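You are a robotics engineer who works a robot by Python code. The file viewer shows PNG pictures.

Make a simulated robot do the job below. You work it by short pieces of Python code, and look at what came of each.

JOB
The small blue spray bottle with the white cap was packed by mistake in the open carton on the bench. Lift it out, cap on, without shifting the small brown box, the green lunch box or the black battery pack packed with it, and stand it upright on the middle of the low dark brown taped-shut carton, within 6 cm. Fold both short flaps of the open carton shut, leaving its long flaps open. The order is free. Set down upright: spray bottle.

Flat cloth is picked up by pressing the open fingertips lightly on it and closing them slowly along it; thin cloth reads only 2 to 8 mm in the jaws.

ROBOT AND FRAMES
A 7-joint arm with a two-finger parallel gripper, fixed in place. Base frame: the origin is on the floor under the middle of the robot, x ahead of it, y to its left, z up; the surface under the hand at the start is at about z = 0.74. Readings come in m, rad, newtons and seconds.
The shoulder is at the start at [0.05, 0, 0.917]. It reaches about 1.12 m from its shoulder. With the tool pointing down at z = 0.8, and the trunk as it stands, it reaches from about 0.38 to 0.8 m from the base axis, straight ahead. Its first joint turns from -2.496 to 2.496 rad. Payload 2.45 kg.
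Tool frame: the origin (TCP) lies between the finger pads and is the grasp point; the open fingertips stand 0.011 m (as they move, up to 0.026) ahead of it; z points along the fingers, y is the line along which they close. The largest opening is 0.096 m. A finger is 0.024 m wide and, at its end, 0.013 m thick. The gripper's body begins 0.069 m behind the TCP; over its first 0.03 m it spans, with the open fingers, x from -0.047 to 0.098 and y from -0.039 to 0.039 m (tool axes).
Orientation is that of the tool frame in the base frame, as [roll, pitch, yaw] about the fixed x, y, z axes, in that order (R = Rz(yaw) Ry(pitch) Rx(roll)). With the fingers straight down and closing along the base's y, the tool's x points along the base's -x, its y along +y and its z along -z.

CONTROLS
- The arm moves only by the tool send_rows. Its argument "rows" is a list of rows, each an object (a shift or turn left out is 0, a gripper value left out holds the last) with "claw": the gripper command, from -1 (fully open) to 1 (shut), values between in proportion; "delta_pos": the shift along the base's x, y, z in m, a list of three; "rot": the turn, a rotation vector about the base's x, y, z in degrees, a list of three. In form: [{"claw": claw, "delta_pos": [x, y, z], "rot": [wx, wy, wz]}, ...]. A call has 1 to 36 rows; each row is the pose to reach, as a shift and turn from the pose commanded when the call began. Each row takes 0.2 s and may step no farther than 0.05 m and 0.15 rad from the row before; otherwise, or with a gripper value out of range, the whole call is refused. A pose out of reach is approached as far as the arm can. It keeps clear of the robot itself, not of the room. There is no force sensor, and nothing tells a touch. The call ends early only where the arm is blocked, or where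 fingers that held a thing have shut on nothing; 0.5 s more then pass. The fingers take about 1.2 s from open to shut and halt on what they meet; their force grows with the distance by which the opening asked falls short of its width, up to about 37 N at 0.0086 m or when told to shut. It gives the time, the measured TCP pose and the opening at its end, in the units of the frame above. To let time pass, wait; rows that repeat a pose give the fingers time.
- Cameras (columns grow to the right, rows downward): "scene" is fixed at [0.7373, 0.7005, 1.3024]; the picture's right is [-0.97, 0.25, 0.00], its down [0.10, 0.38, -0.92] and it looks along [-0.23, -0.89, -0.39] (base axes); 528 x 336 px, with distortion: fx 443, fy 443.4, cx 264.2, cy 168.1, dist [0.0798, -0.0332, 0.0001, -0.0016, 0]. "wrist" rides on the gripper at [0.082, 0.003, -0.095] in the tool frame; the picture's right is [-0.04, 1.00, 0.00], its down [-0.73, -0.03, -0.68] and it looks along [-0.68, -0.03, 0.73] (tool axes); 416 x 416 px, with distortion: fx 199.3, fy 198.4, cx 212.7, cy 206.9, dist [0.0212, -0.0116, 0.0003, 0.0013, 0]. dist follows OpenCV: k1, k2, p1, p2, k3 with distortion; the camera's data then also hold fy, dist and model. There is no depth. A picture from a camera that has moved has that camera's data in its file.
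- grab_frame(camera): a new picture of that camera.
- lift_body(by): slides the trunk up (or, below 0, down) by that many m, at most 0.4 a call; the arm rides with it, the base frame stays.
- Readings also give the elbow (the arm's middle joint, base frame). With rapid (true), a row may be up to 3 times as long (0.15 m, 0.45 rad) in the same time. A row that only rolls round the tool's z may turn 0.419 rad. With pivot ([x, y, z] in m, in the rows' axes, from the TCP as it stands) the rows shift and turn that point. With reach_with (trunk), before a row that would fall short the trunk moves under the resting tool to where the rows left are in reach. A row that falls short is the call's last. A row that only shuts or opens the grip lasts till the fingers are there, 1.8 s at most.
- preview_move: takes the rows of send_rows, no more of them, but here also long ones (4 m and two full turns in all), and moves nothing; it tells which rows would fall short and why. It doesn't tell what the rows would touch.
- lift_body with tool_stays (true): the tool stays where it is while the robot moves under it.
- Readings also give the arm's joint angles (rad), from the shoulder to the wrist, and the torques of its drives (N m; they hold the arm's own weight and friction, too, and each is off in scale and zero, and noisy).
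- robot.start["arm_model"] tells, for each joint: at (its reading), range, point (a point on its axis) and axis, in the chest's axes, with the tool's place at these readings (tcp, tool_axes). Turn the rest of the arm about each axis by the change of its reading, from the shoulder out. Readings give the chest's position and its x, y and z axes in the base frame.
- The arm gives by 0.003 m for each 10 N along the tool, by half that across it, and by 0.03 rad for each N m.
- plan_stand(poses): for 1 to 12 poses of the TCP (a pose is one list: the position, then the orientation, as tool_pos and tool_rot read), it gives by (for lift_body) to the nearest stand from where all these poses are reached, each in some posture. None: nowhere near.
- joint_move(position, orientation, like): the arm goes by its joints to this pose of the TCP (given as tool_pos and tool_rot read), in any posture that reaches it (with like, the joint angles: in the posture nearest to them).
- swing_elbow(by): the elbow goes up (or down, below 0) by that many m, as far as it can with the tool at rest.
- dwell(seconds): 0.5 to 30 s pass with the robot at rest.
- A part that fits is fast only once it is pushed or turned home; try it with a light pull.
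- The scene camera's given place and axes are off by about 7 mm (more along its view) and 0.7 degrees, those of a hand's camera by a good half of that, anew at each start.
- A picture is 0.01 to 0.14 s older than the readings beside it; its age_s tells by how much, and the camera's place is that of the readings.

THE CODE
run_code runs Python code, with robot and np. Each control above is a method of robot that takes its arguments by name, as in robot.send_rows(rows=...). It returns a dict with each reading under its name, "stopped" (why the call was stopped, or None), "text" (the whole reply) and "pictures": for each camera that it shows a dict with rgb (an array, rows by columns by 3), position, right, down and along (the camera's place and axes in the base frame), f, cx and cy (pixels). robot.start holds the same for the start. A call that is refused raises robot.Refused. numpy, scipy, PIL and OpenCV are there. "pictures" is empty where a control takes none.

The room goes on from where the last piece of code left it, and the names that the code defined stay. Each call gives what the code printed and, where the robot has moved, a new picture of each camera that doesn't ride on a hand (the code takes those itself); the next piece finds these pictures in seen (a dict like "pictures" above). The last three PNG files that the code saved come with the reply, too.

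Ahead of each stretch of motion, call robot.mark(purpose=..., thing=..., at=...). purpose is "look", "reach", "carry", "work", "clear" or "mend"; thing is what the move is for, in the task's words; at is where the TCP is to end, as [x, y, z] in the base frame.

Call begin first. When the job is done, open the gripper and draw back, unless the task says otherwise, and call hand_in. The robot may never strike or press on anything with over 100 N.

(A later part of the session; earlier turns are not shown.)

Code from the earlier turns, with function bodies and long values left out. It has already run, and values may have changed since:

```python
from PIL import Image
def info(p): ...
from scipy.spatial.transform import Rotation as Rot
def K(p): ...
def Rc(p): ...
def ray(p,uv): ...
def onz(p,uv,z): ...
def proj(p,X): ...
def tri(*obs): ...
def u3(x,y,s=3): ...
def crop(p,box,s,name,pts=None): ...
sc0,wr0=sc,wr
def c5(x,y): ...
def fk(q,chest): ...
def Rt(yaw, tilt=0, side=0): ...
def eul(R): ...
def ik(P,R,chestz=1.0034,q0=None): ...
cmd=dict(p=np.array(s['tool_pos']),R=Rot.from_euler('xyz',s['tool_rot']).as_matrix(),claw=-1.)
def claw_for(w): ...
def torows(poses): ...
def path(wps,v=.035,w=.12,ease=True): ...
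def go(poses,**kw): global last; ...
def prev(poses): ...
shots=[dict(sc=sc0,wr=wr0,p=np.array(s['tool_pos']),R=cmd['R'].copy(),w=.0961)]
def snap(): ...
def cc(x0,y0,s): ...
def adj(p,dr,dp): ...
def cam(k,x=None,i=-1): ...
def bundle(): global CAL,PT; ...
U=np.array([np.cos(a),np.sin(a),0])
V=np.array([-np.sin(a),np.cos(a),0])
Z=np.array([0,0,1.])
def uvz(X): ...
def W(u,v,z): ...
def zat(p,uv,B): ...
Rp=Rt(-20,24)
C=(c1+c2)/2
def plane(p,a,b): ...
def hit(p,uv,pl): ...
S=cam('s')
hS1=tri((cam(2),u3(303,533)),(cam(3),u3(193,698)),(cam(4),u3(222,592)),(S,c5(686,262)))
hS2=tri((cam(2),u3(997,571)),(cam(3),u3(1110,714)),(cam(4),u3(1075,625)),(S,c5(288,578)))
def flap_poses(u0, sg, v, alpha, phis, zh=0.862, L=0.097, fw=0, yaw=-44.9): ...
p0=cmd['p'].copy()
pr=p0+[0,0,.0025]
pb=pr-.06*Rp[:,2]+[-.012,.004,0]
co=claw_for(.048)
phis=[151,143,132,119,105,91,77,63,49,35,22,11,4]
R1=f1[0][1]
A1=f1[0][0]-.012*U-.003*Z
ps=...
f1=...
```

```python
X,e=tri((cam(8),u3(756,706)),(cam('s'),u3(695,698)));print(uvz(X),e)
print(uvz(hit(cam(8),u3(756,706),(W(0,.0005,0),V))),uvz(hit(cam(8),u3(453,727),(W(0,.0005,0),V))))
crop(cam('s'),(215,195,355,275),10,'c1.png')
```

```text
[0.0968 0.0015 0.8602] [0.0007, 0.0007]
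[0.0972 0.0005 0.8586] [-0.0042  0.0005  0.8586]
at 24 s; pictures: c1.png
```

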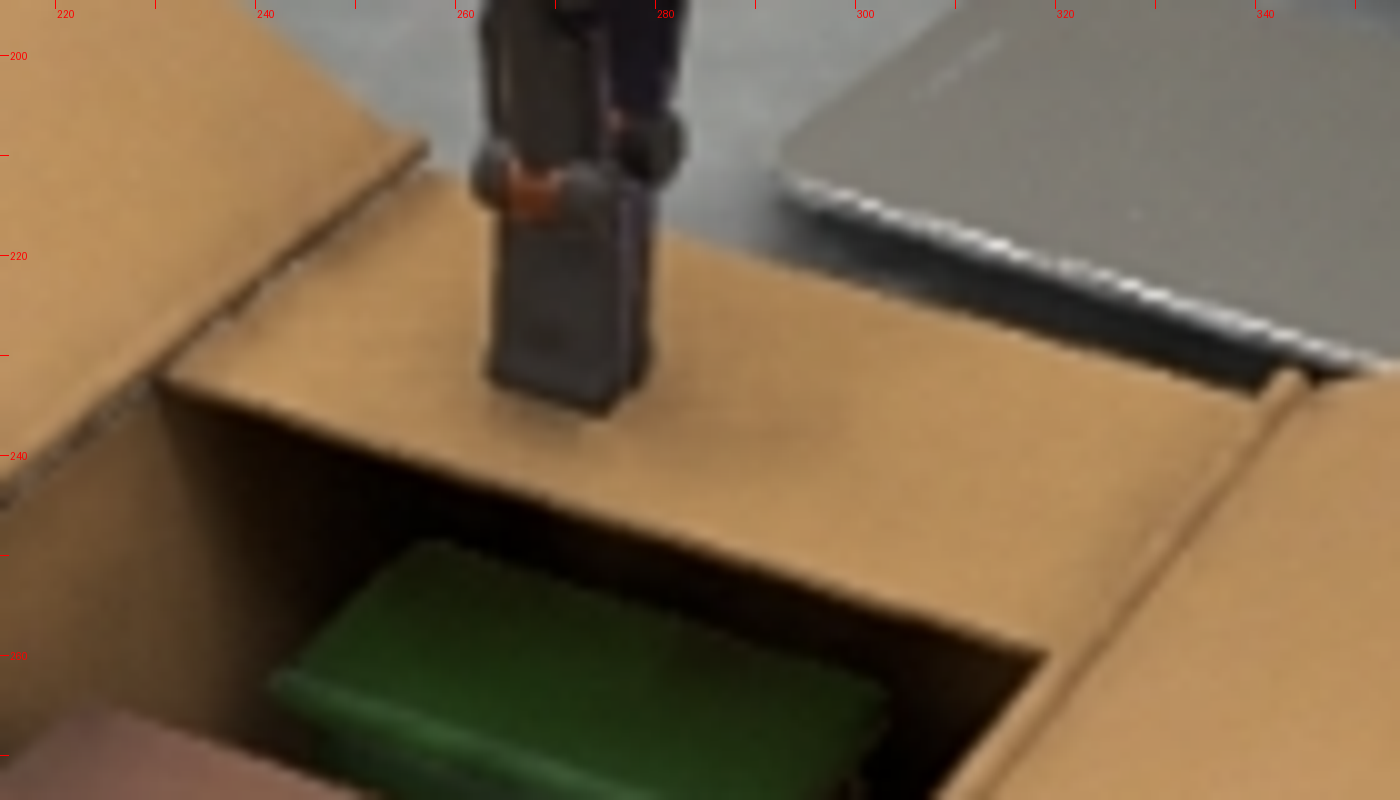

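```python
tg=W(.10,.08,.95)
robot.mark(purpose='clear',thing='short flap of the open carton',at=tg.tolist())
go(path([(tg,Rt(-44.9,0,0))],v=.03));d=snap()
```

```text
t: 25.1
tool_pos: [0.5447, 0.0265, 0.9494]
tool_rot: [3.141, 0.002, 2.357]
grip_width: 0.0
joint angles: [0.325, 0.134, -0.429, 0.398, 0.864, 0.384, 0.443]
joint torques: [1.59, -20.68, 9.27, -1.77, 0.08, -0.07, -0.16]
elbow: [0.359, 0.0938, 1.3323]
joints allow a turn about the tool's z of: [2.618, -4.189]
trunk travel left (down, up): [-0.577, 0.063]
chest position: [0.0004, 0.0009, 1.003]
chest axes: [[1.0, 0.0001, 0.0], [-0.0001, 1.0, -0.0002], [0.0, 0.0002, 1.0]]
stopped None cmd [0.5434 0.0268 0.95  ]
shot 9
at 25 s; pictures: scene, sc.png, wr.png
```

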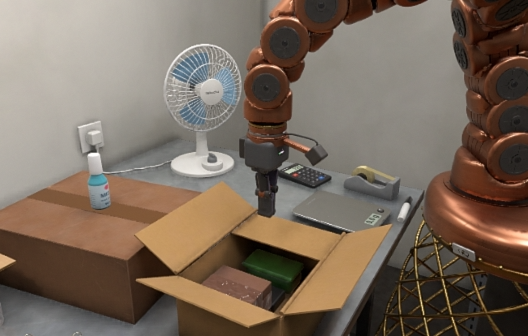

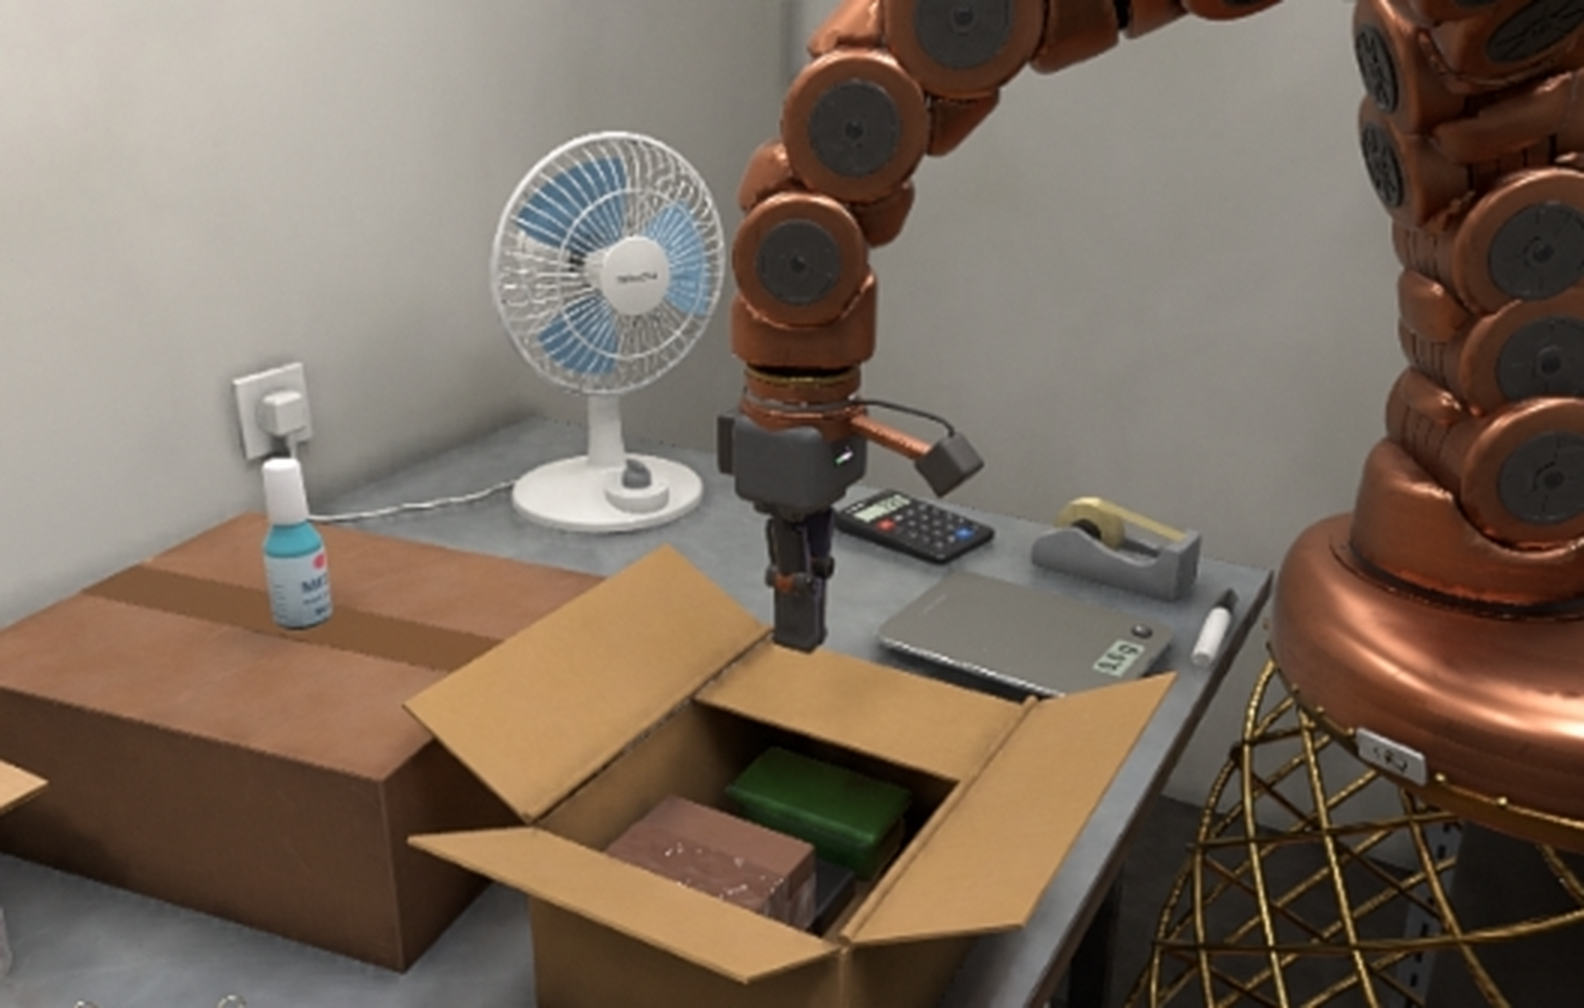

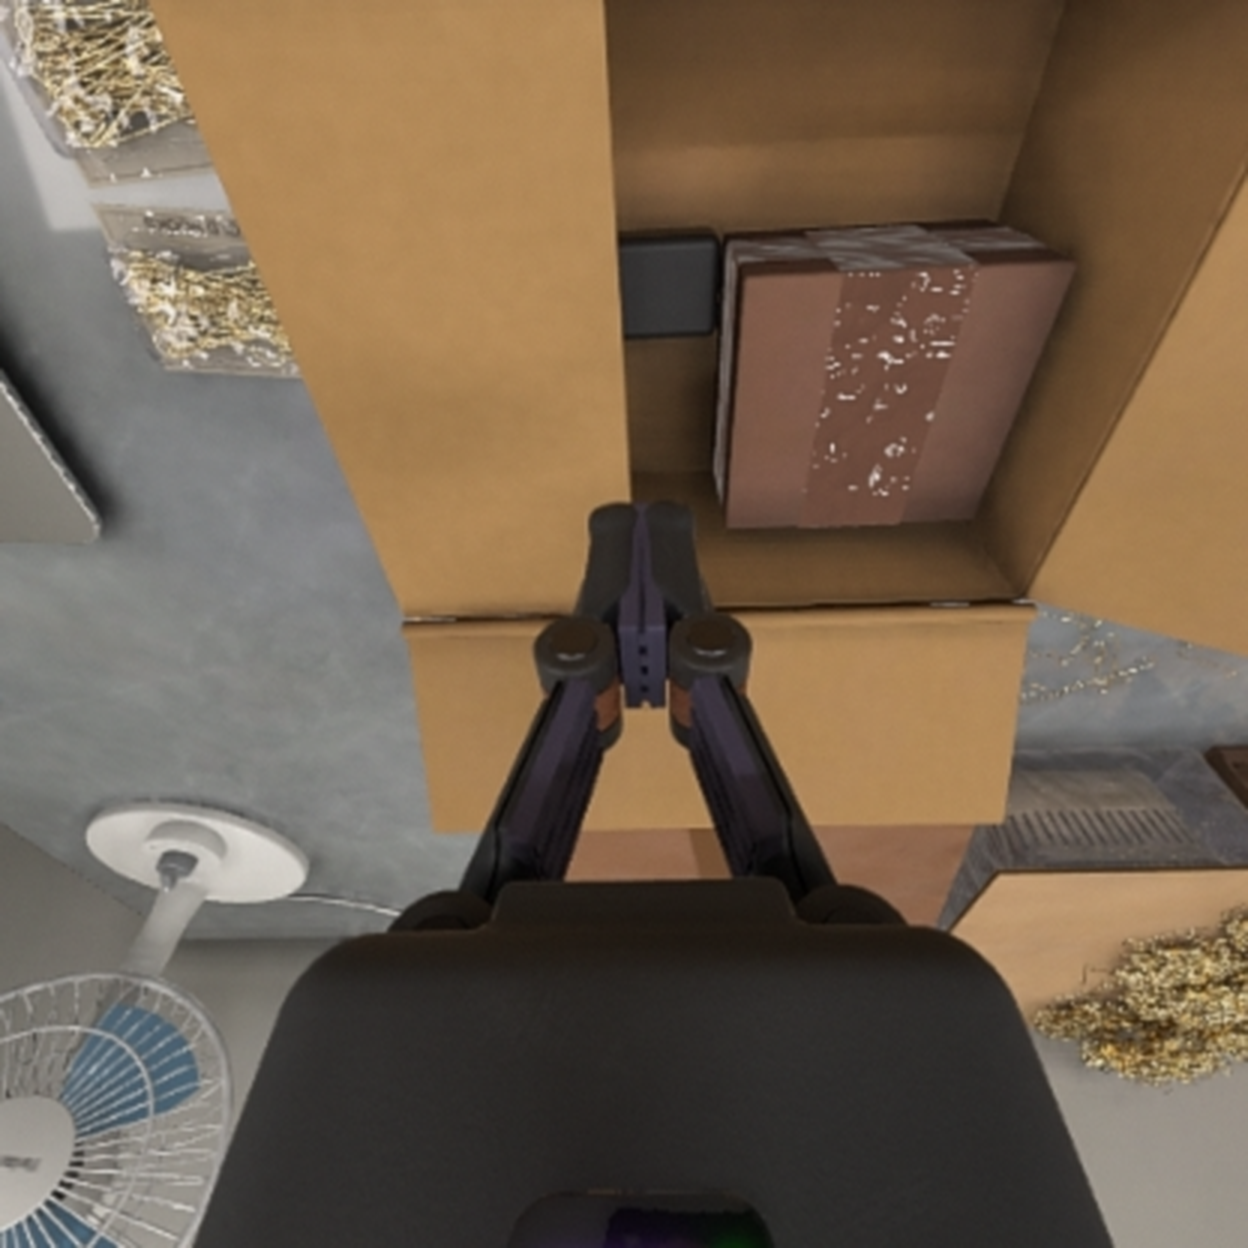

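```python
PH=[151,144,134,122,108,94,80,66,52,38,25,14,6,2]
def plan2(a0,v):
    f2=flap_poses(.2545,-1,v,lambda ph:np.interp(ph,[10,90],[3,a0]),PH,zh=.860,L=.097)
    R2=f2[0][1];A2=f2[0][0]+.012*U-.003*Z
    ps=path([(W(.30,v-.01,.966),Rt(-44.9,0,-a0*.6)),(A2+.004*U+.048*Z,Rt(-44.9,0,-a0*.85),1.,.032),(A2,R2,1.,.025)],v=.042)
    return ps,f2,A2
for a0,v in[(15,.14),(13,.14),(11,.14),(12,.15),(14,.15)]:
    ps,f2,A2=plan2(a0,v);print(a0,v);prev(ps+f2)
for p,R,c in ps: print(uvz(p+R@np.array([0,-.012,.025])))
```

```text
15 0.14
25 would fall short: row 8, 9, 10, 11 (row 8: joint 6 at its end (1 is at the shoulder); short by 0.015 m and 0.017 rad; another posture of the arm reaches the last pose; with reach_with the robot looks for a place from which the rows are in reach)
13 0.14
25 would fall short: row 8, 9, 10 (row 8: joint 6 at its end (1 is at the shoulder); short by 0.007 m and 0.0 rad; another posture of the arm reaches the last pose; with reach_with the robot looks for a place from which the rows are in reach)
11 0.14
25 every row is in reach
12 0.15
25 every row is in reach
14 0.15
25 would fall short: row 8, 9, 10, 11 (row 8: joint 6 at its end (1 is at the shoulder); short by 0.007 m and 0.0 rad; another posture of the arm reaches the last pose; with reach_with the robot looks for a place from which the rows are in reach)
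[0.1077 0.0873 0.929 ]
[0.1415 0.0992 0.9344]
[0.1814 0.1123 0.9389]
[0.2188 0.1236 0.9414]
[0.2538 0.1329 0.9425]
[0.2865 0.1404 0.943 ]
[0.3233 0.1465 0.9375]
[0.3487 0.1498 0.9256]
[0.3494 0.15   0.9087]
[0.3475 0.15   0.8883]
[0.3452 0.15   0.875 ]
at 25 s; pictures: scene
```

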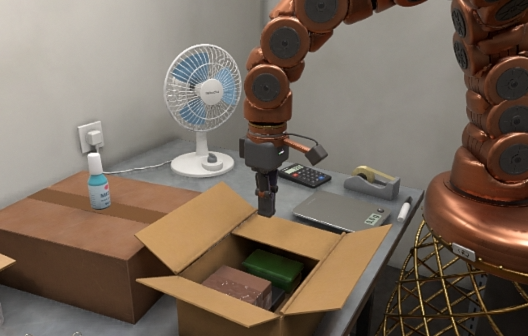

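```python
ps,f2,A2=plan2(10,.137)
if 'every row' in prev(ps+f2):
    robot.mark(purpose='reach',thing='second short flap of the open carton',at=A2.tolist())
    go(ps);d=snap()
    print(proj(cam(len(shots)-1),[W(.3393,.18,.907),W(.3393,.137,.907)])*3+1)
```

```text
25 every row is in reach
t: 28.0
tool_pos: [0.6877, 0.2523, 0.8938]
tool_rot: [-2.97, 0.002, 2.353]
grip_width: 0.0
joint angles: [-0.307, 0.457, -0.066, 0.017, -0.035, 0.62, 1.215]
joint torques: [0.98, -32.96, 1.85, -4.57, 0.07, 0.44, -0.12]
elbow: [0.5092, 0.1891, 1.1826]
joints allow a turn about the tool's z of: [1.92, -4.189]
trunk travel left (down, up): [-0.577, 0.063]
chest position: [0.0004, 0.0009, 1.0034]
chest axes: [[1.0, 0.0002, 0.0], [-0.0002, 1.0, -0.0002], [0.0, 0.0002, 1.0]]
stopped None cmd [0.6889 0.2535 0.8971]
shot 10
[[498.8861 460.2941]
 [540.0634 647.3669]]
at 28 s; pictures: scene, sc.png, wr.png
```

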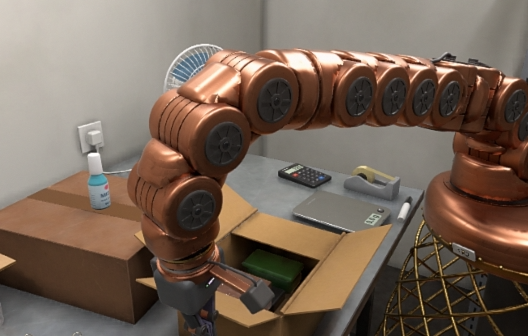

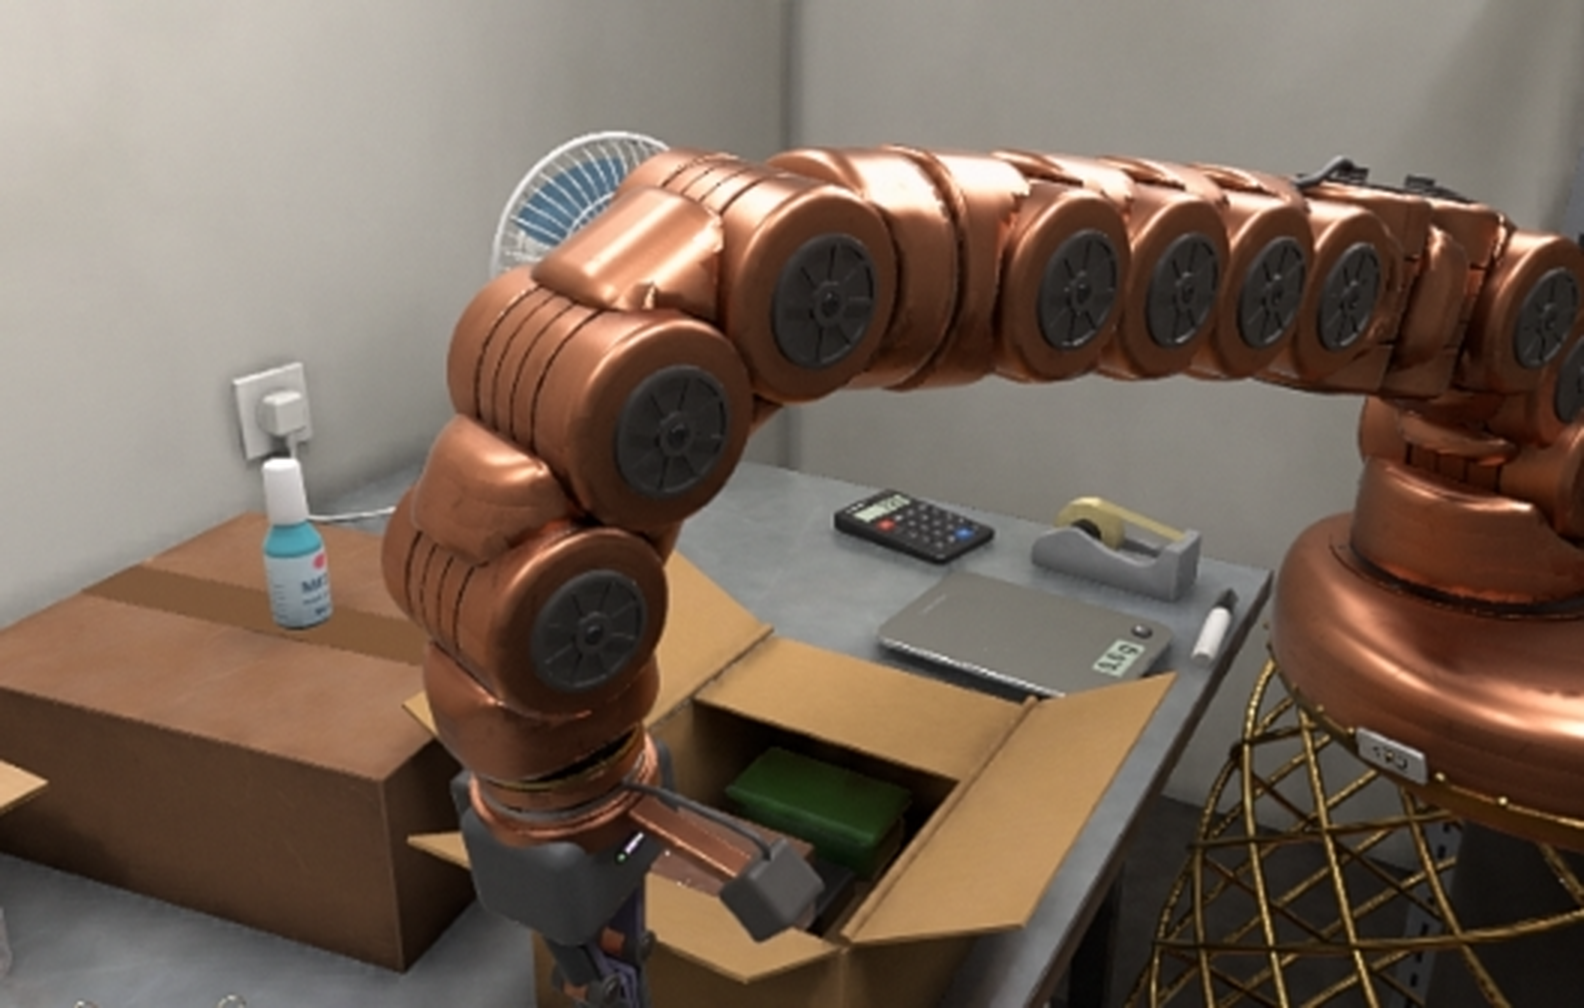

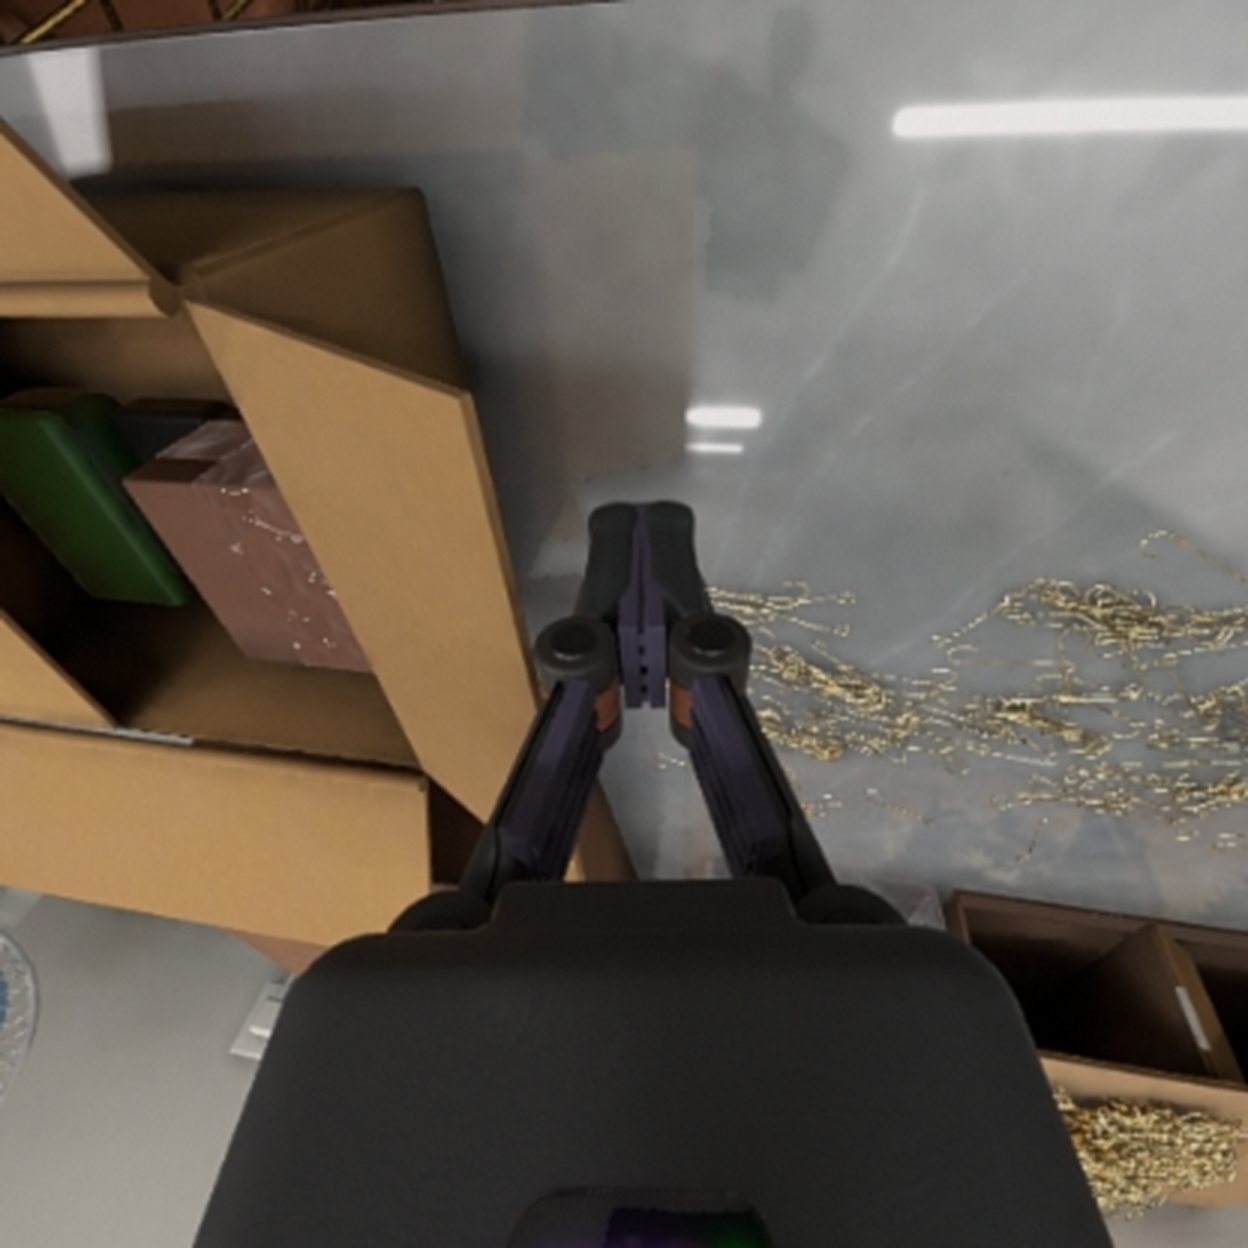

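```python
f2=flap_poses(.2538,-1,.137,lambda ph:np.interp(ph,[10,90],[3,10]),[150,143,134,122,108,94,80,66,52,38,25,14,7,3],zh=.860,L=.0966)
if 'every row' in prev(f2):
    robot.mark(purpose='work',thing='second short flap of the open carton',at=f2[-1][0].tolist())
    go(f2);d=snap()
```

```text
14 every row is in reach
t: 31.1
tool_pos: [0.5683, 0.1309, 0.8891]
tool_rot: [-3.093, -0.001, 2.357]
grip_width: 0.0
joint angles: [-0.25, 0.239, -0.014, 0.38, -0.003, 0.314, 1.054]
joint torques: [0.8, -27.02, 1.85, -3.78, 0.13, 0.06, -0.1]
elbow: [0.4187, 0.1034, 1.3062]
joints allow a turn about the tool's z of: [2.094, -4.189]
trunk travel left (down, up): [-0.577, 0.063]
chest position: [0.0005, 0.0009, 1.0034]
chest axes: [[1.0, 0.0, -0.0001], [0.0, 1.0, -0.0002], [0.0001, 0.0002, 1.0]]
stopped None cmd [0.5678 0.132  0.8898]
shot 11
at 31 s; pictures: scene, sc.png, wr.png
```

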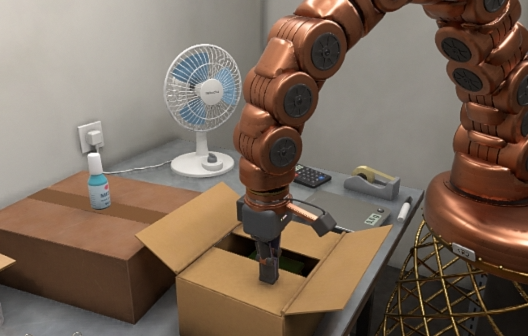

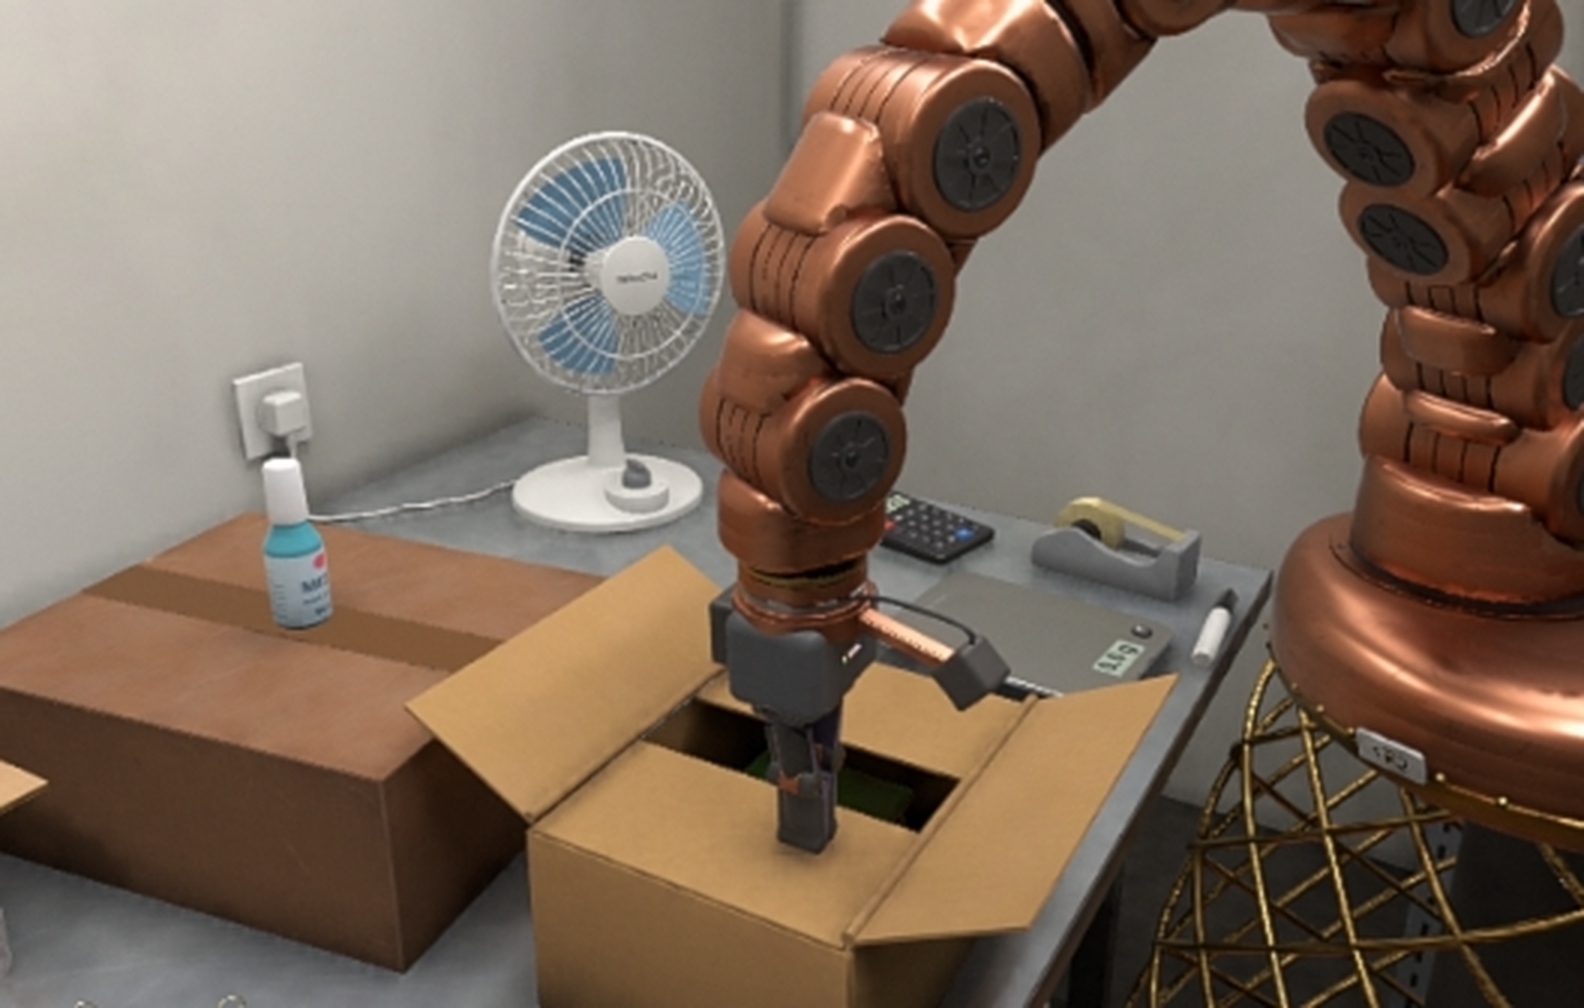

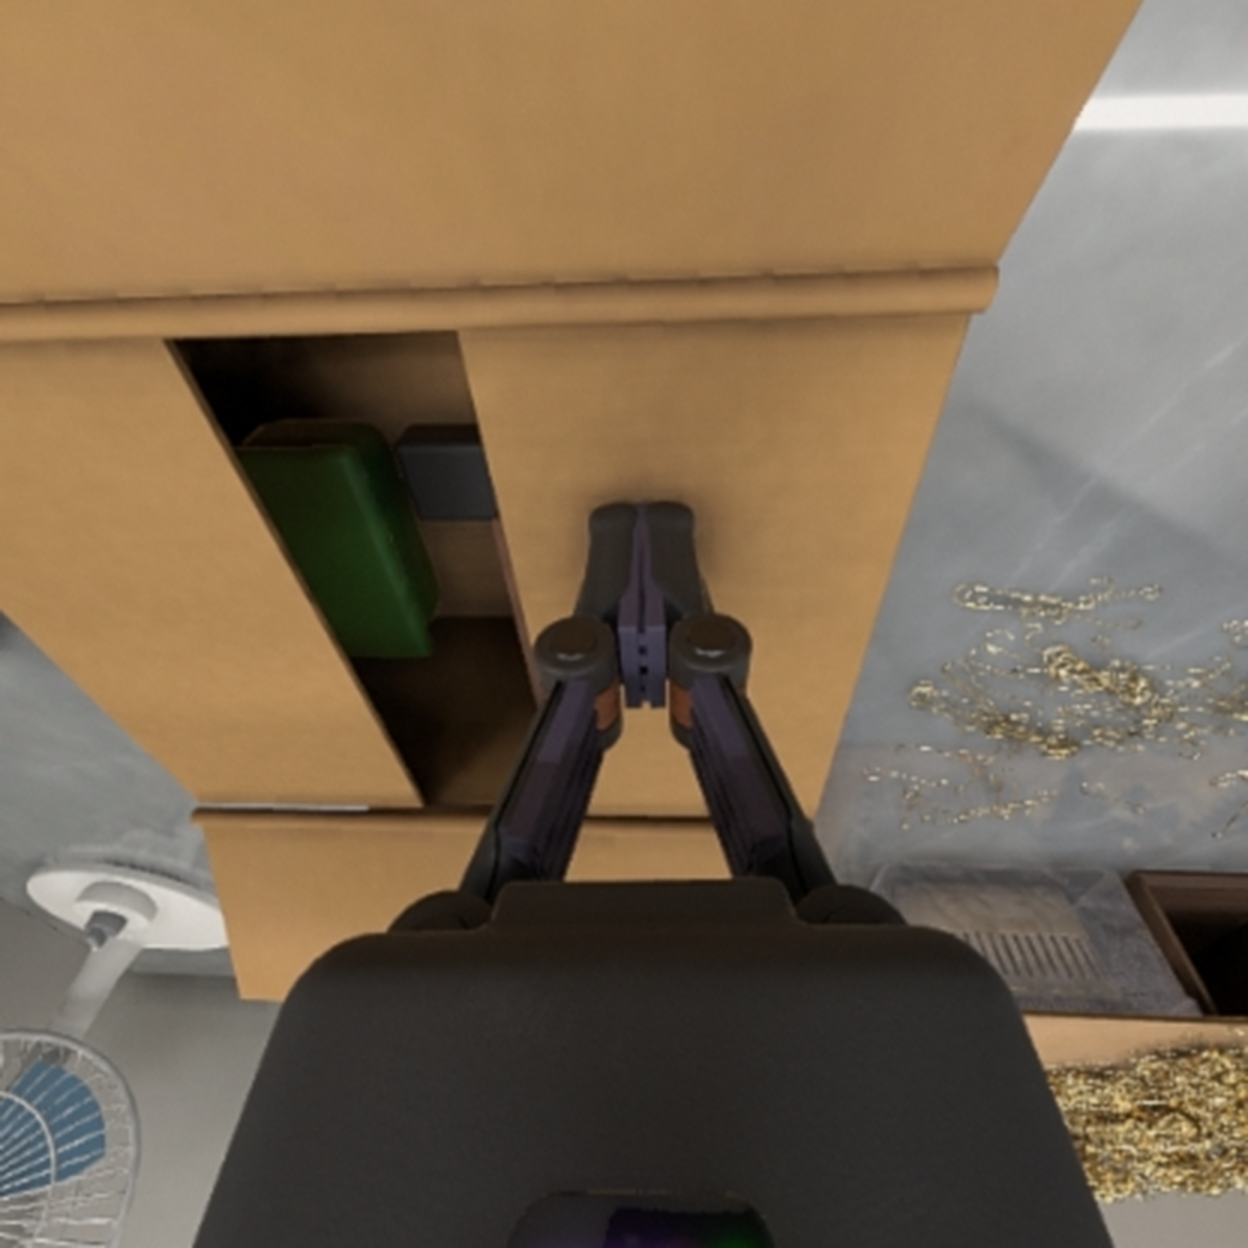

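```python
tg=np.array([.52,.07,1.08])
ps=path([(cmd['p']+[-.004,-.004,.05],Rt(-44.9),.6,.03),(tg,Rt(-44.9),-1.)],v=.035)
if 'every row' in prev(ps):
    robot.mark(purpose='clear',thing='second short flap of the open carton',at=tg.tolist())
    go(ps);d=snap()
    S=cam('s')
    print('S2 tip',uvz(hit(S,u3(639,740),(W(0,.001,0),V))))
    print('bottle',onz(S,u3(301,618),.874),'centre',C)
    df=np.abs(d['sc']['rgb'].astype(int)-sc0['rgb']).max(2)
    Image.fromarray(np.clip(df*4,0,255).astype('uint8')).resize((1056,672)).save('df.png')
```

```text
8 every row is in reach
t: 33.2
tool_pos: [0.5181, 0.0713, 1.0822]
tool_rot: [3.141, -0.003, 2.359]
grip_width: 0.0956
joint angles: [-0.173, 0.108, 0.021, 0.375, -0.038, 0.44, 0.951]
joint torques: [1.69, -21.3, 0.61, -3.49, 0.04, -0.28, -0.1]
elbow: [0.3113, 0.0346, 1.434]
joints allow a turn about the tool's z of: [2.443, -4.363]
trunk travel left (down, up): [-0.577, 0.063]
chest position: [0.0004, 0.0008, 1.0034]
chest axes: [[1.0, 0.0, 0.0], [0.0, 1.0, -0.0001], [0.0, 0.0001, 1.0]]
stopped None cmd [0.52 0.07 1.08]
shot 12
S2 tip [0.1572 0.001  0.8626]
bottle [ 0.8413 -0.1861  0.874 ] centre [ 0.8396 -0.1871  0.872 ]
at 33 s; pictures: scene, sc.png, wr.png, df.png
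```

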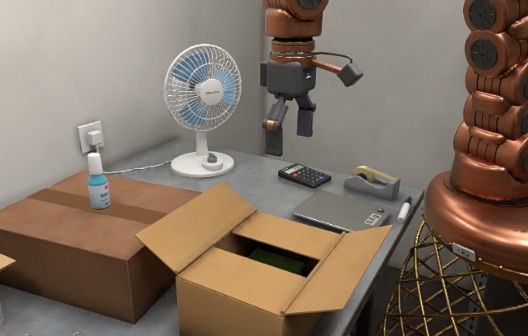

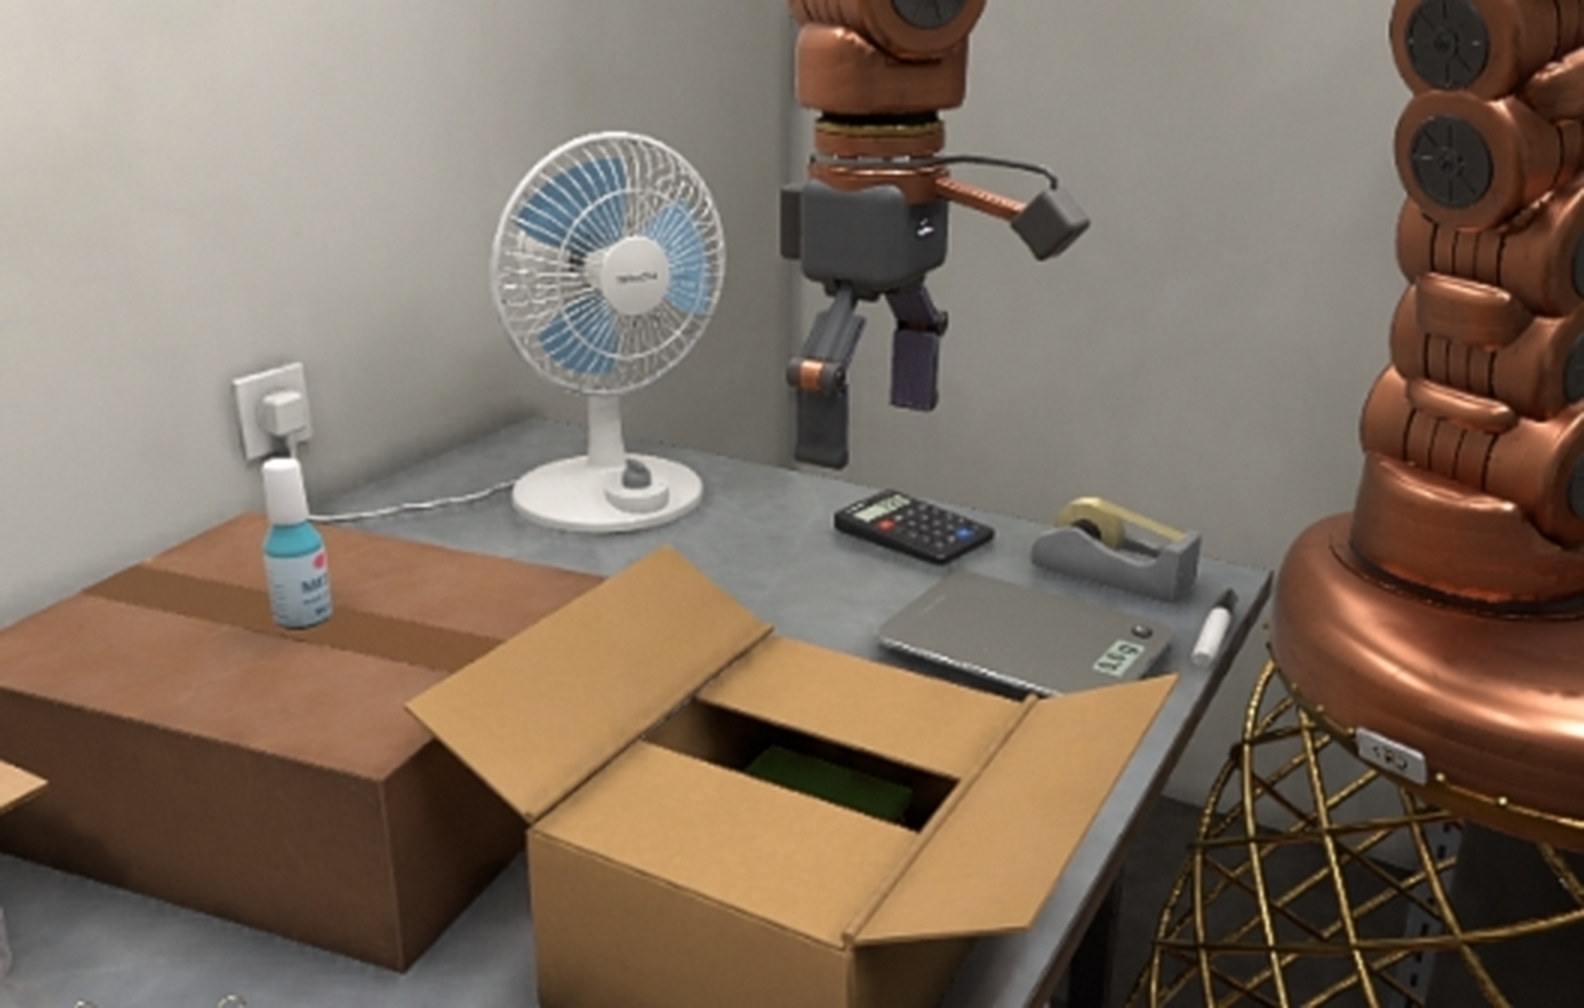

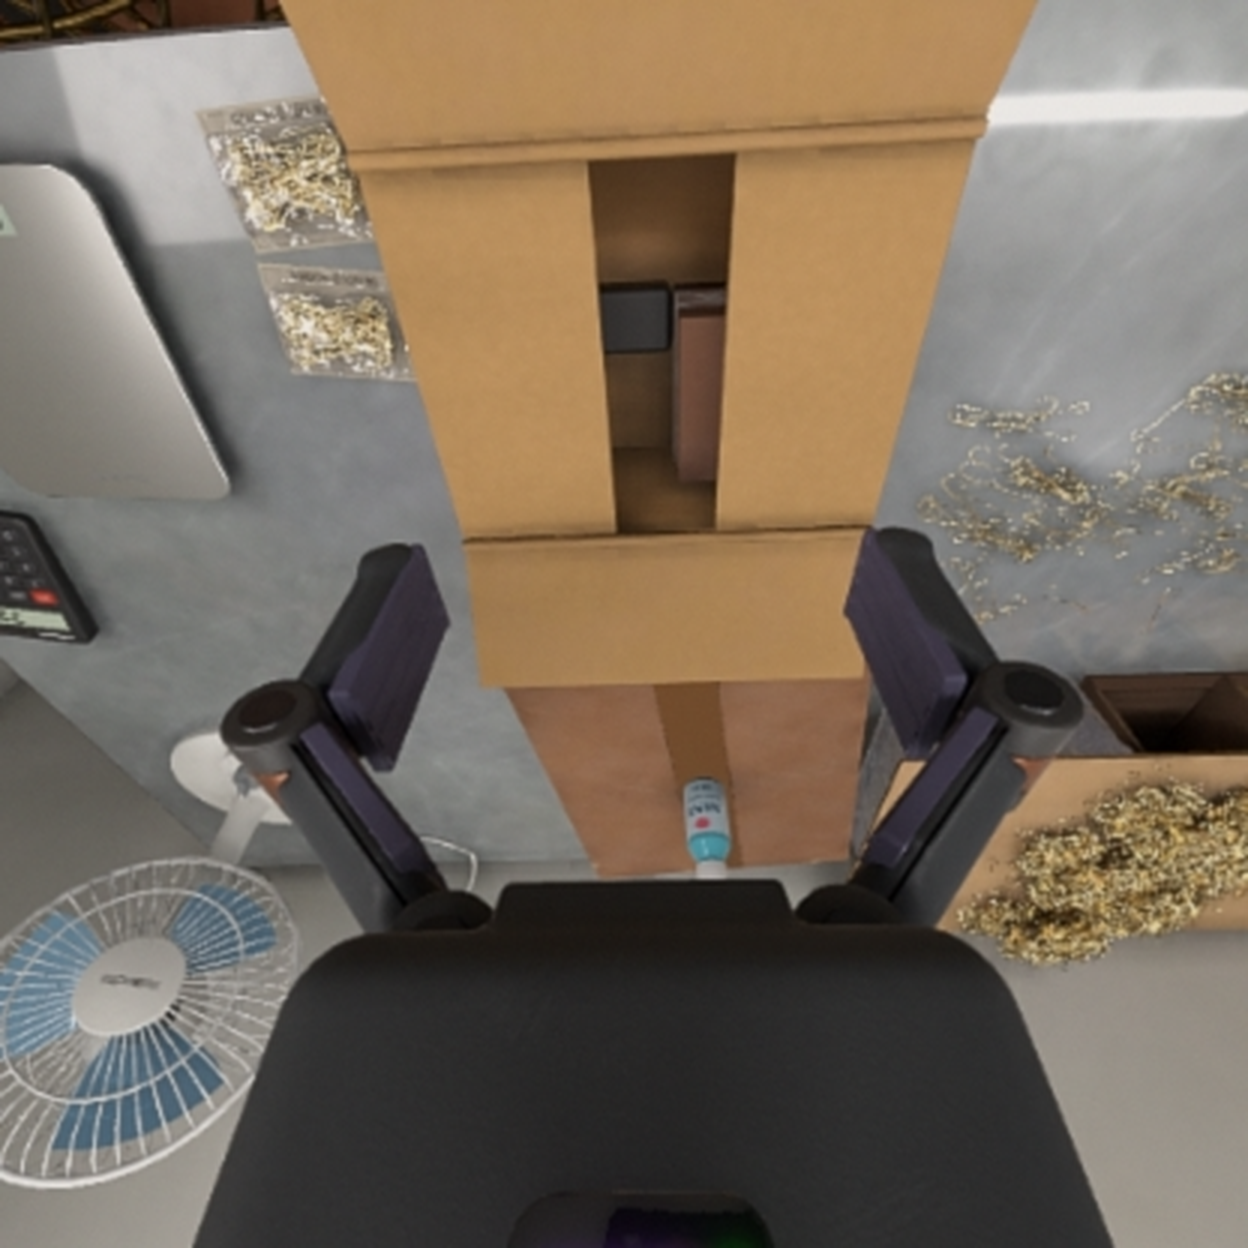

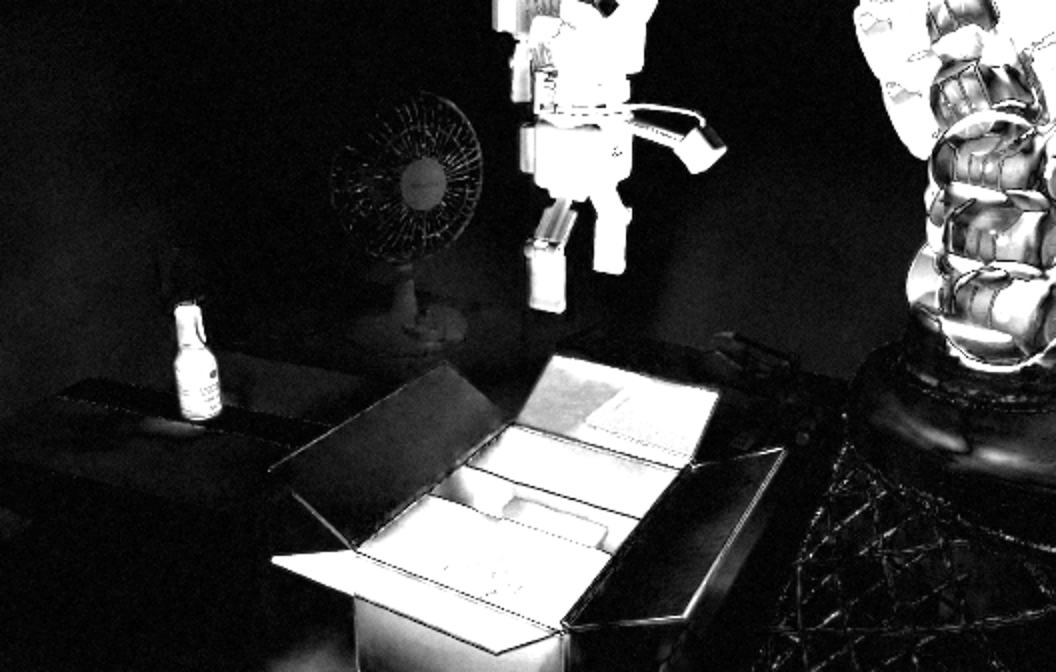

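Request:
hand_in()

```text
Handed in.
```

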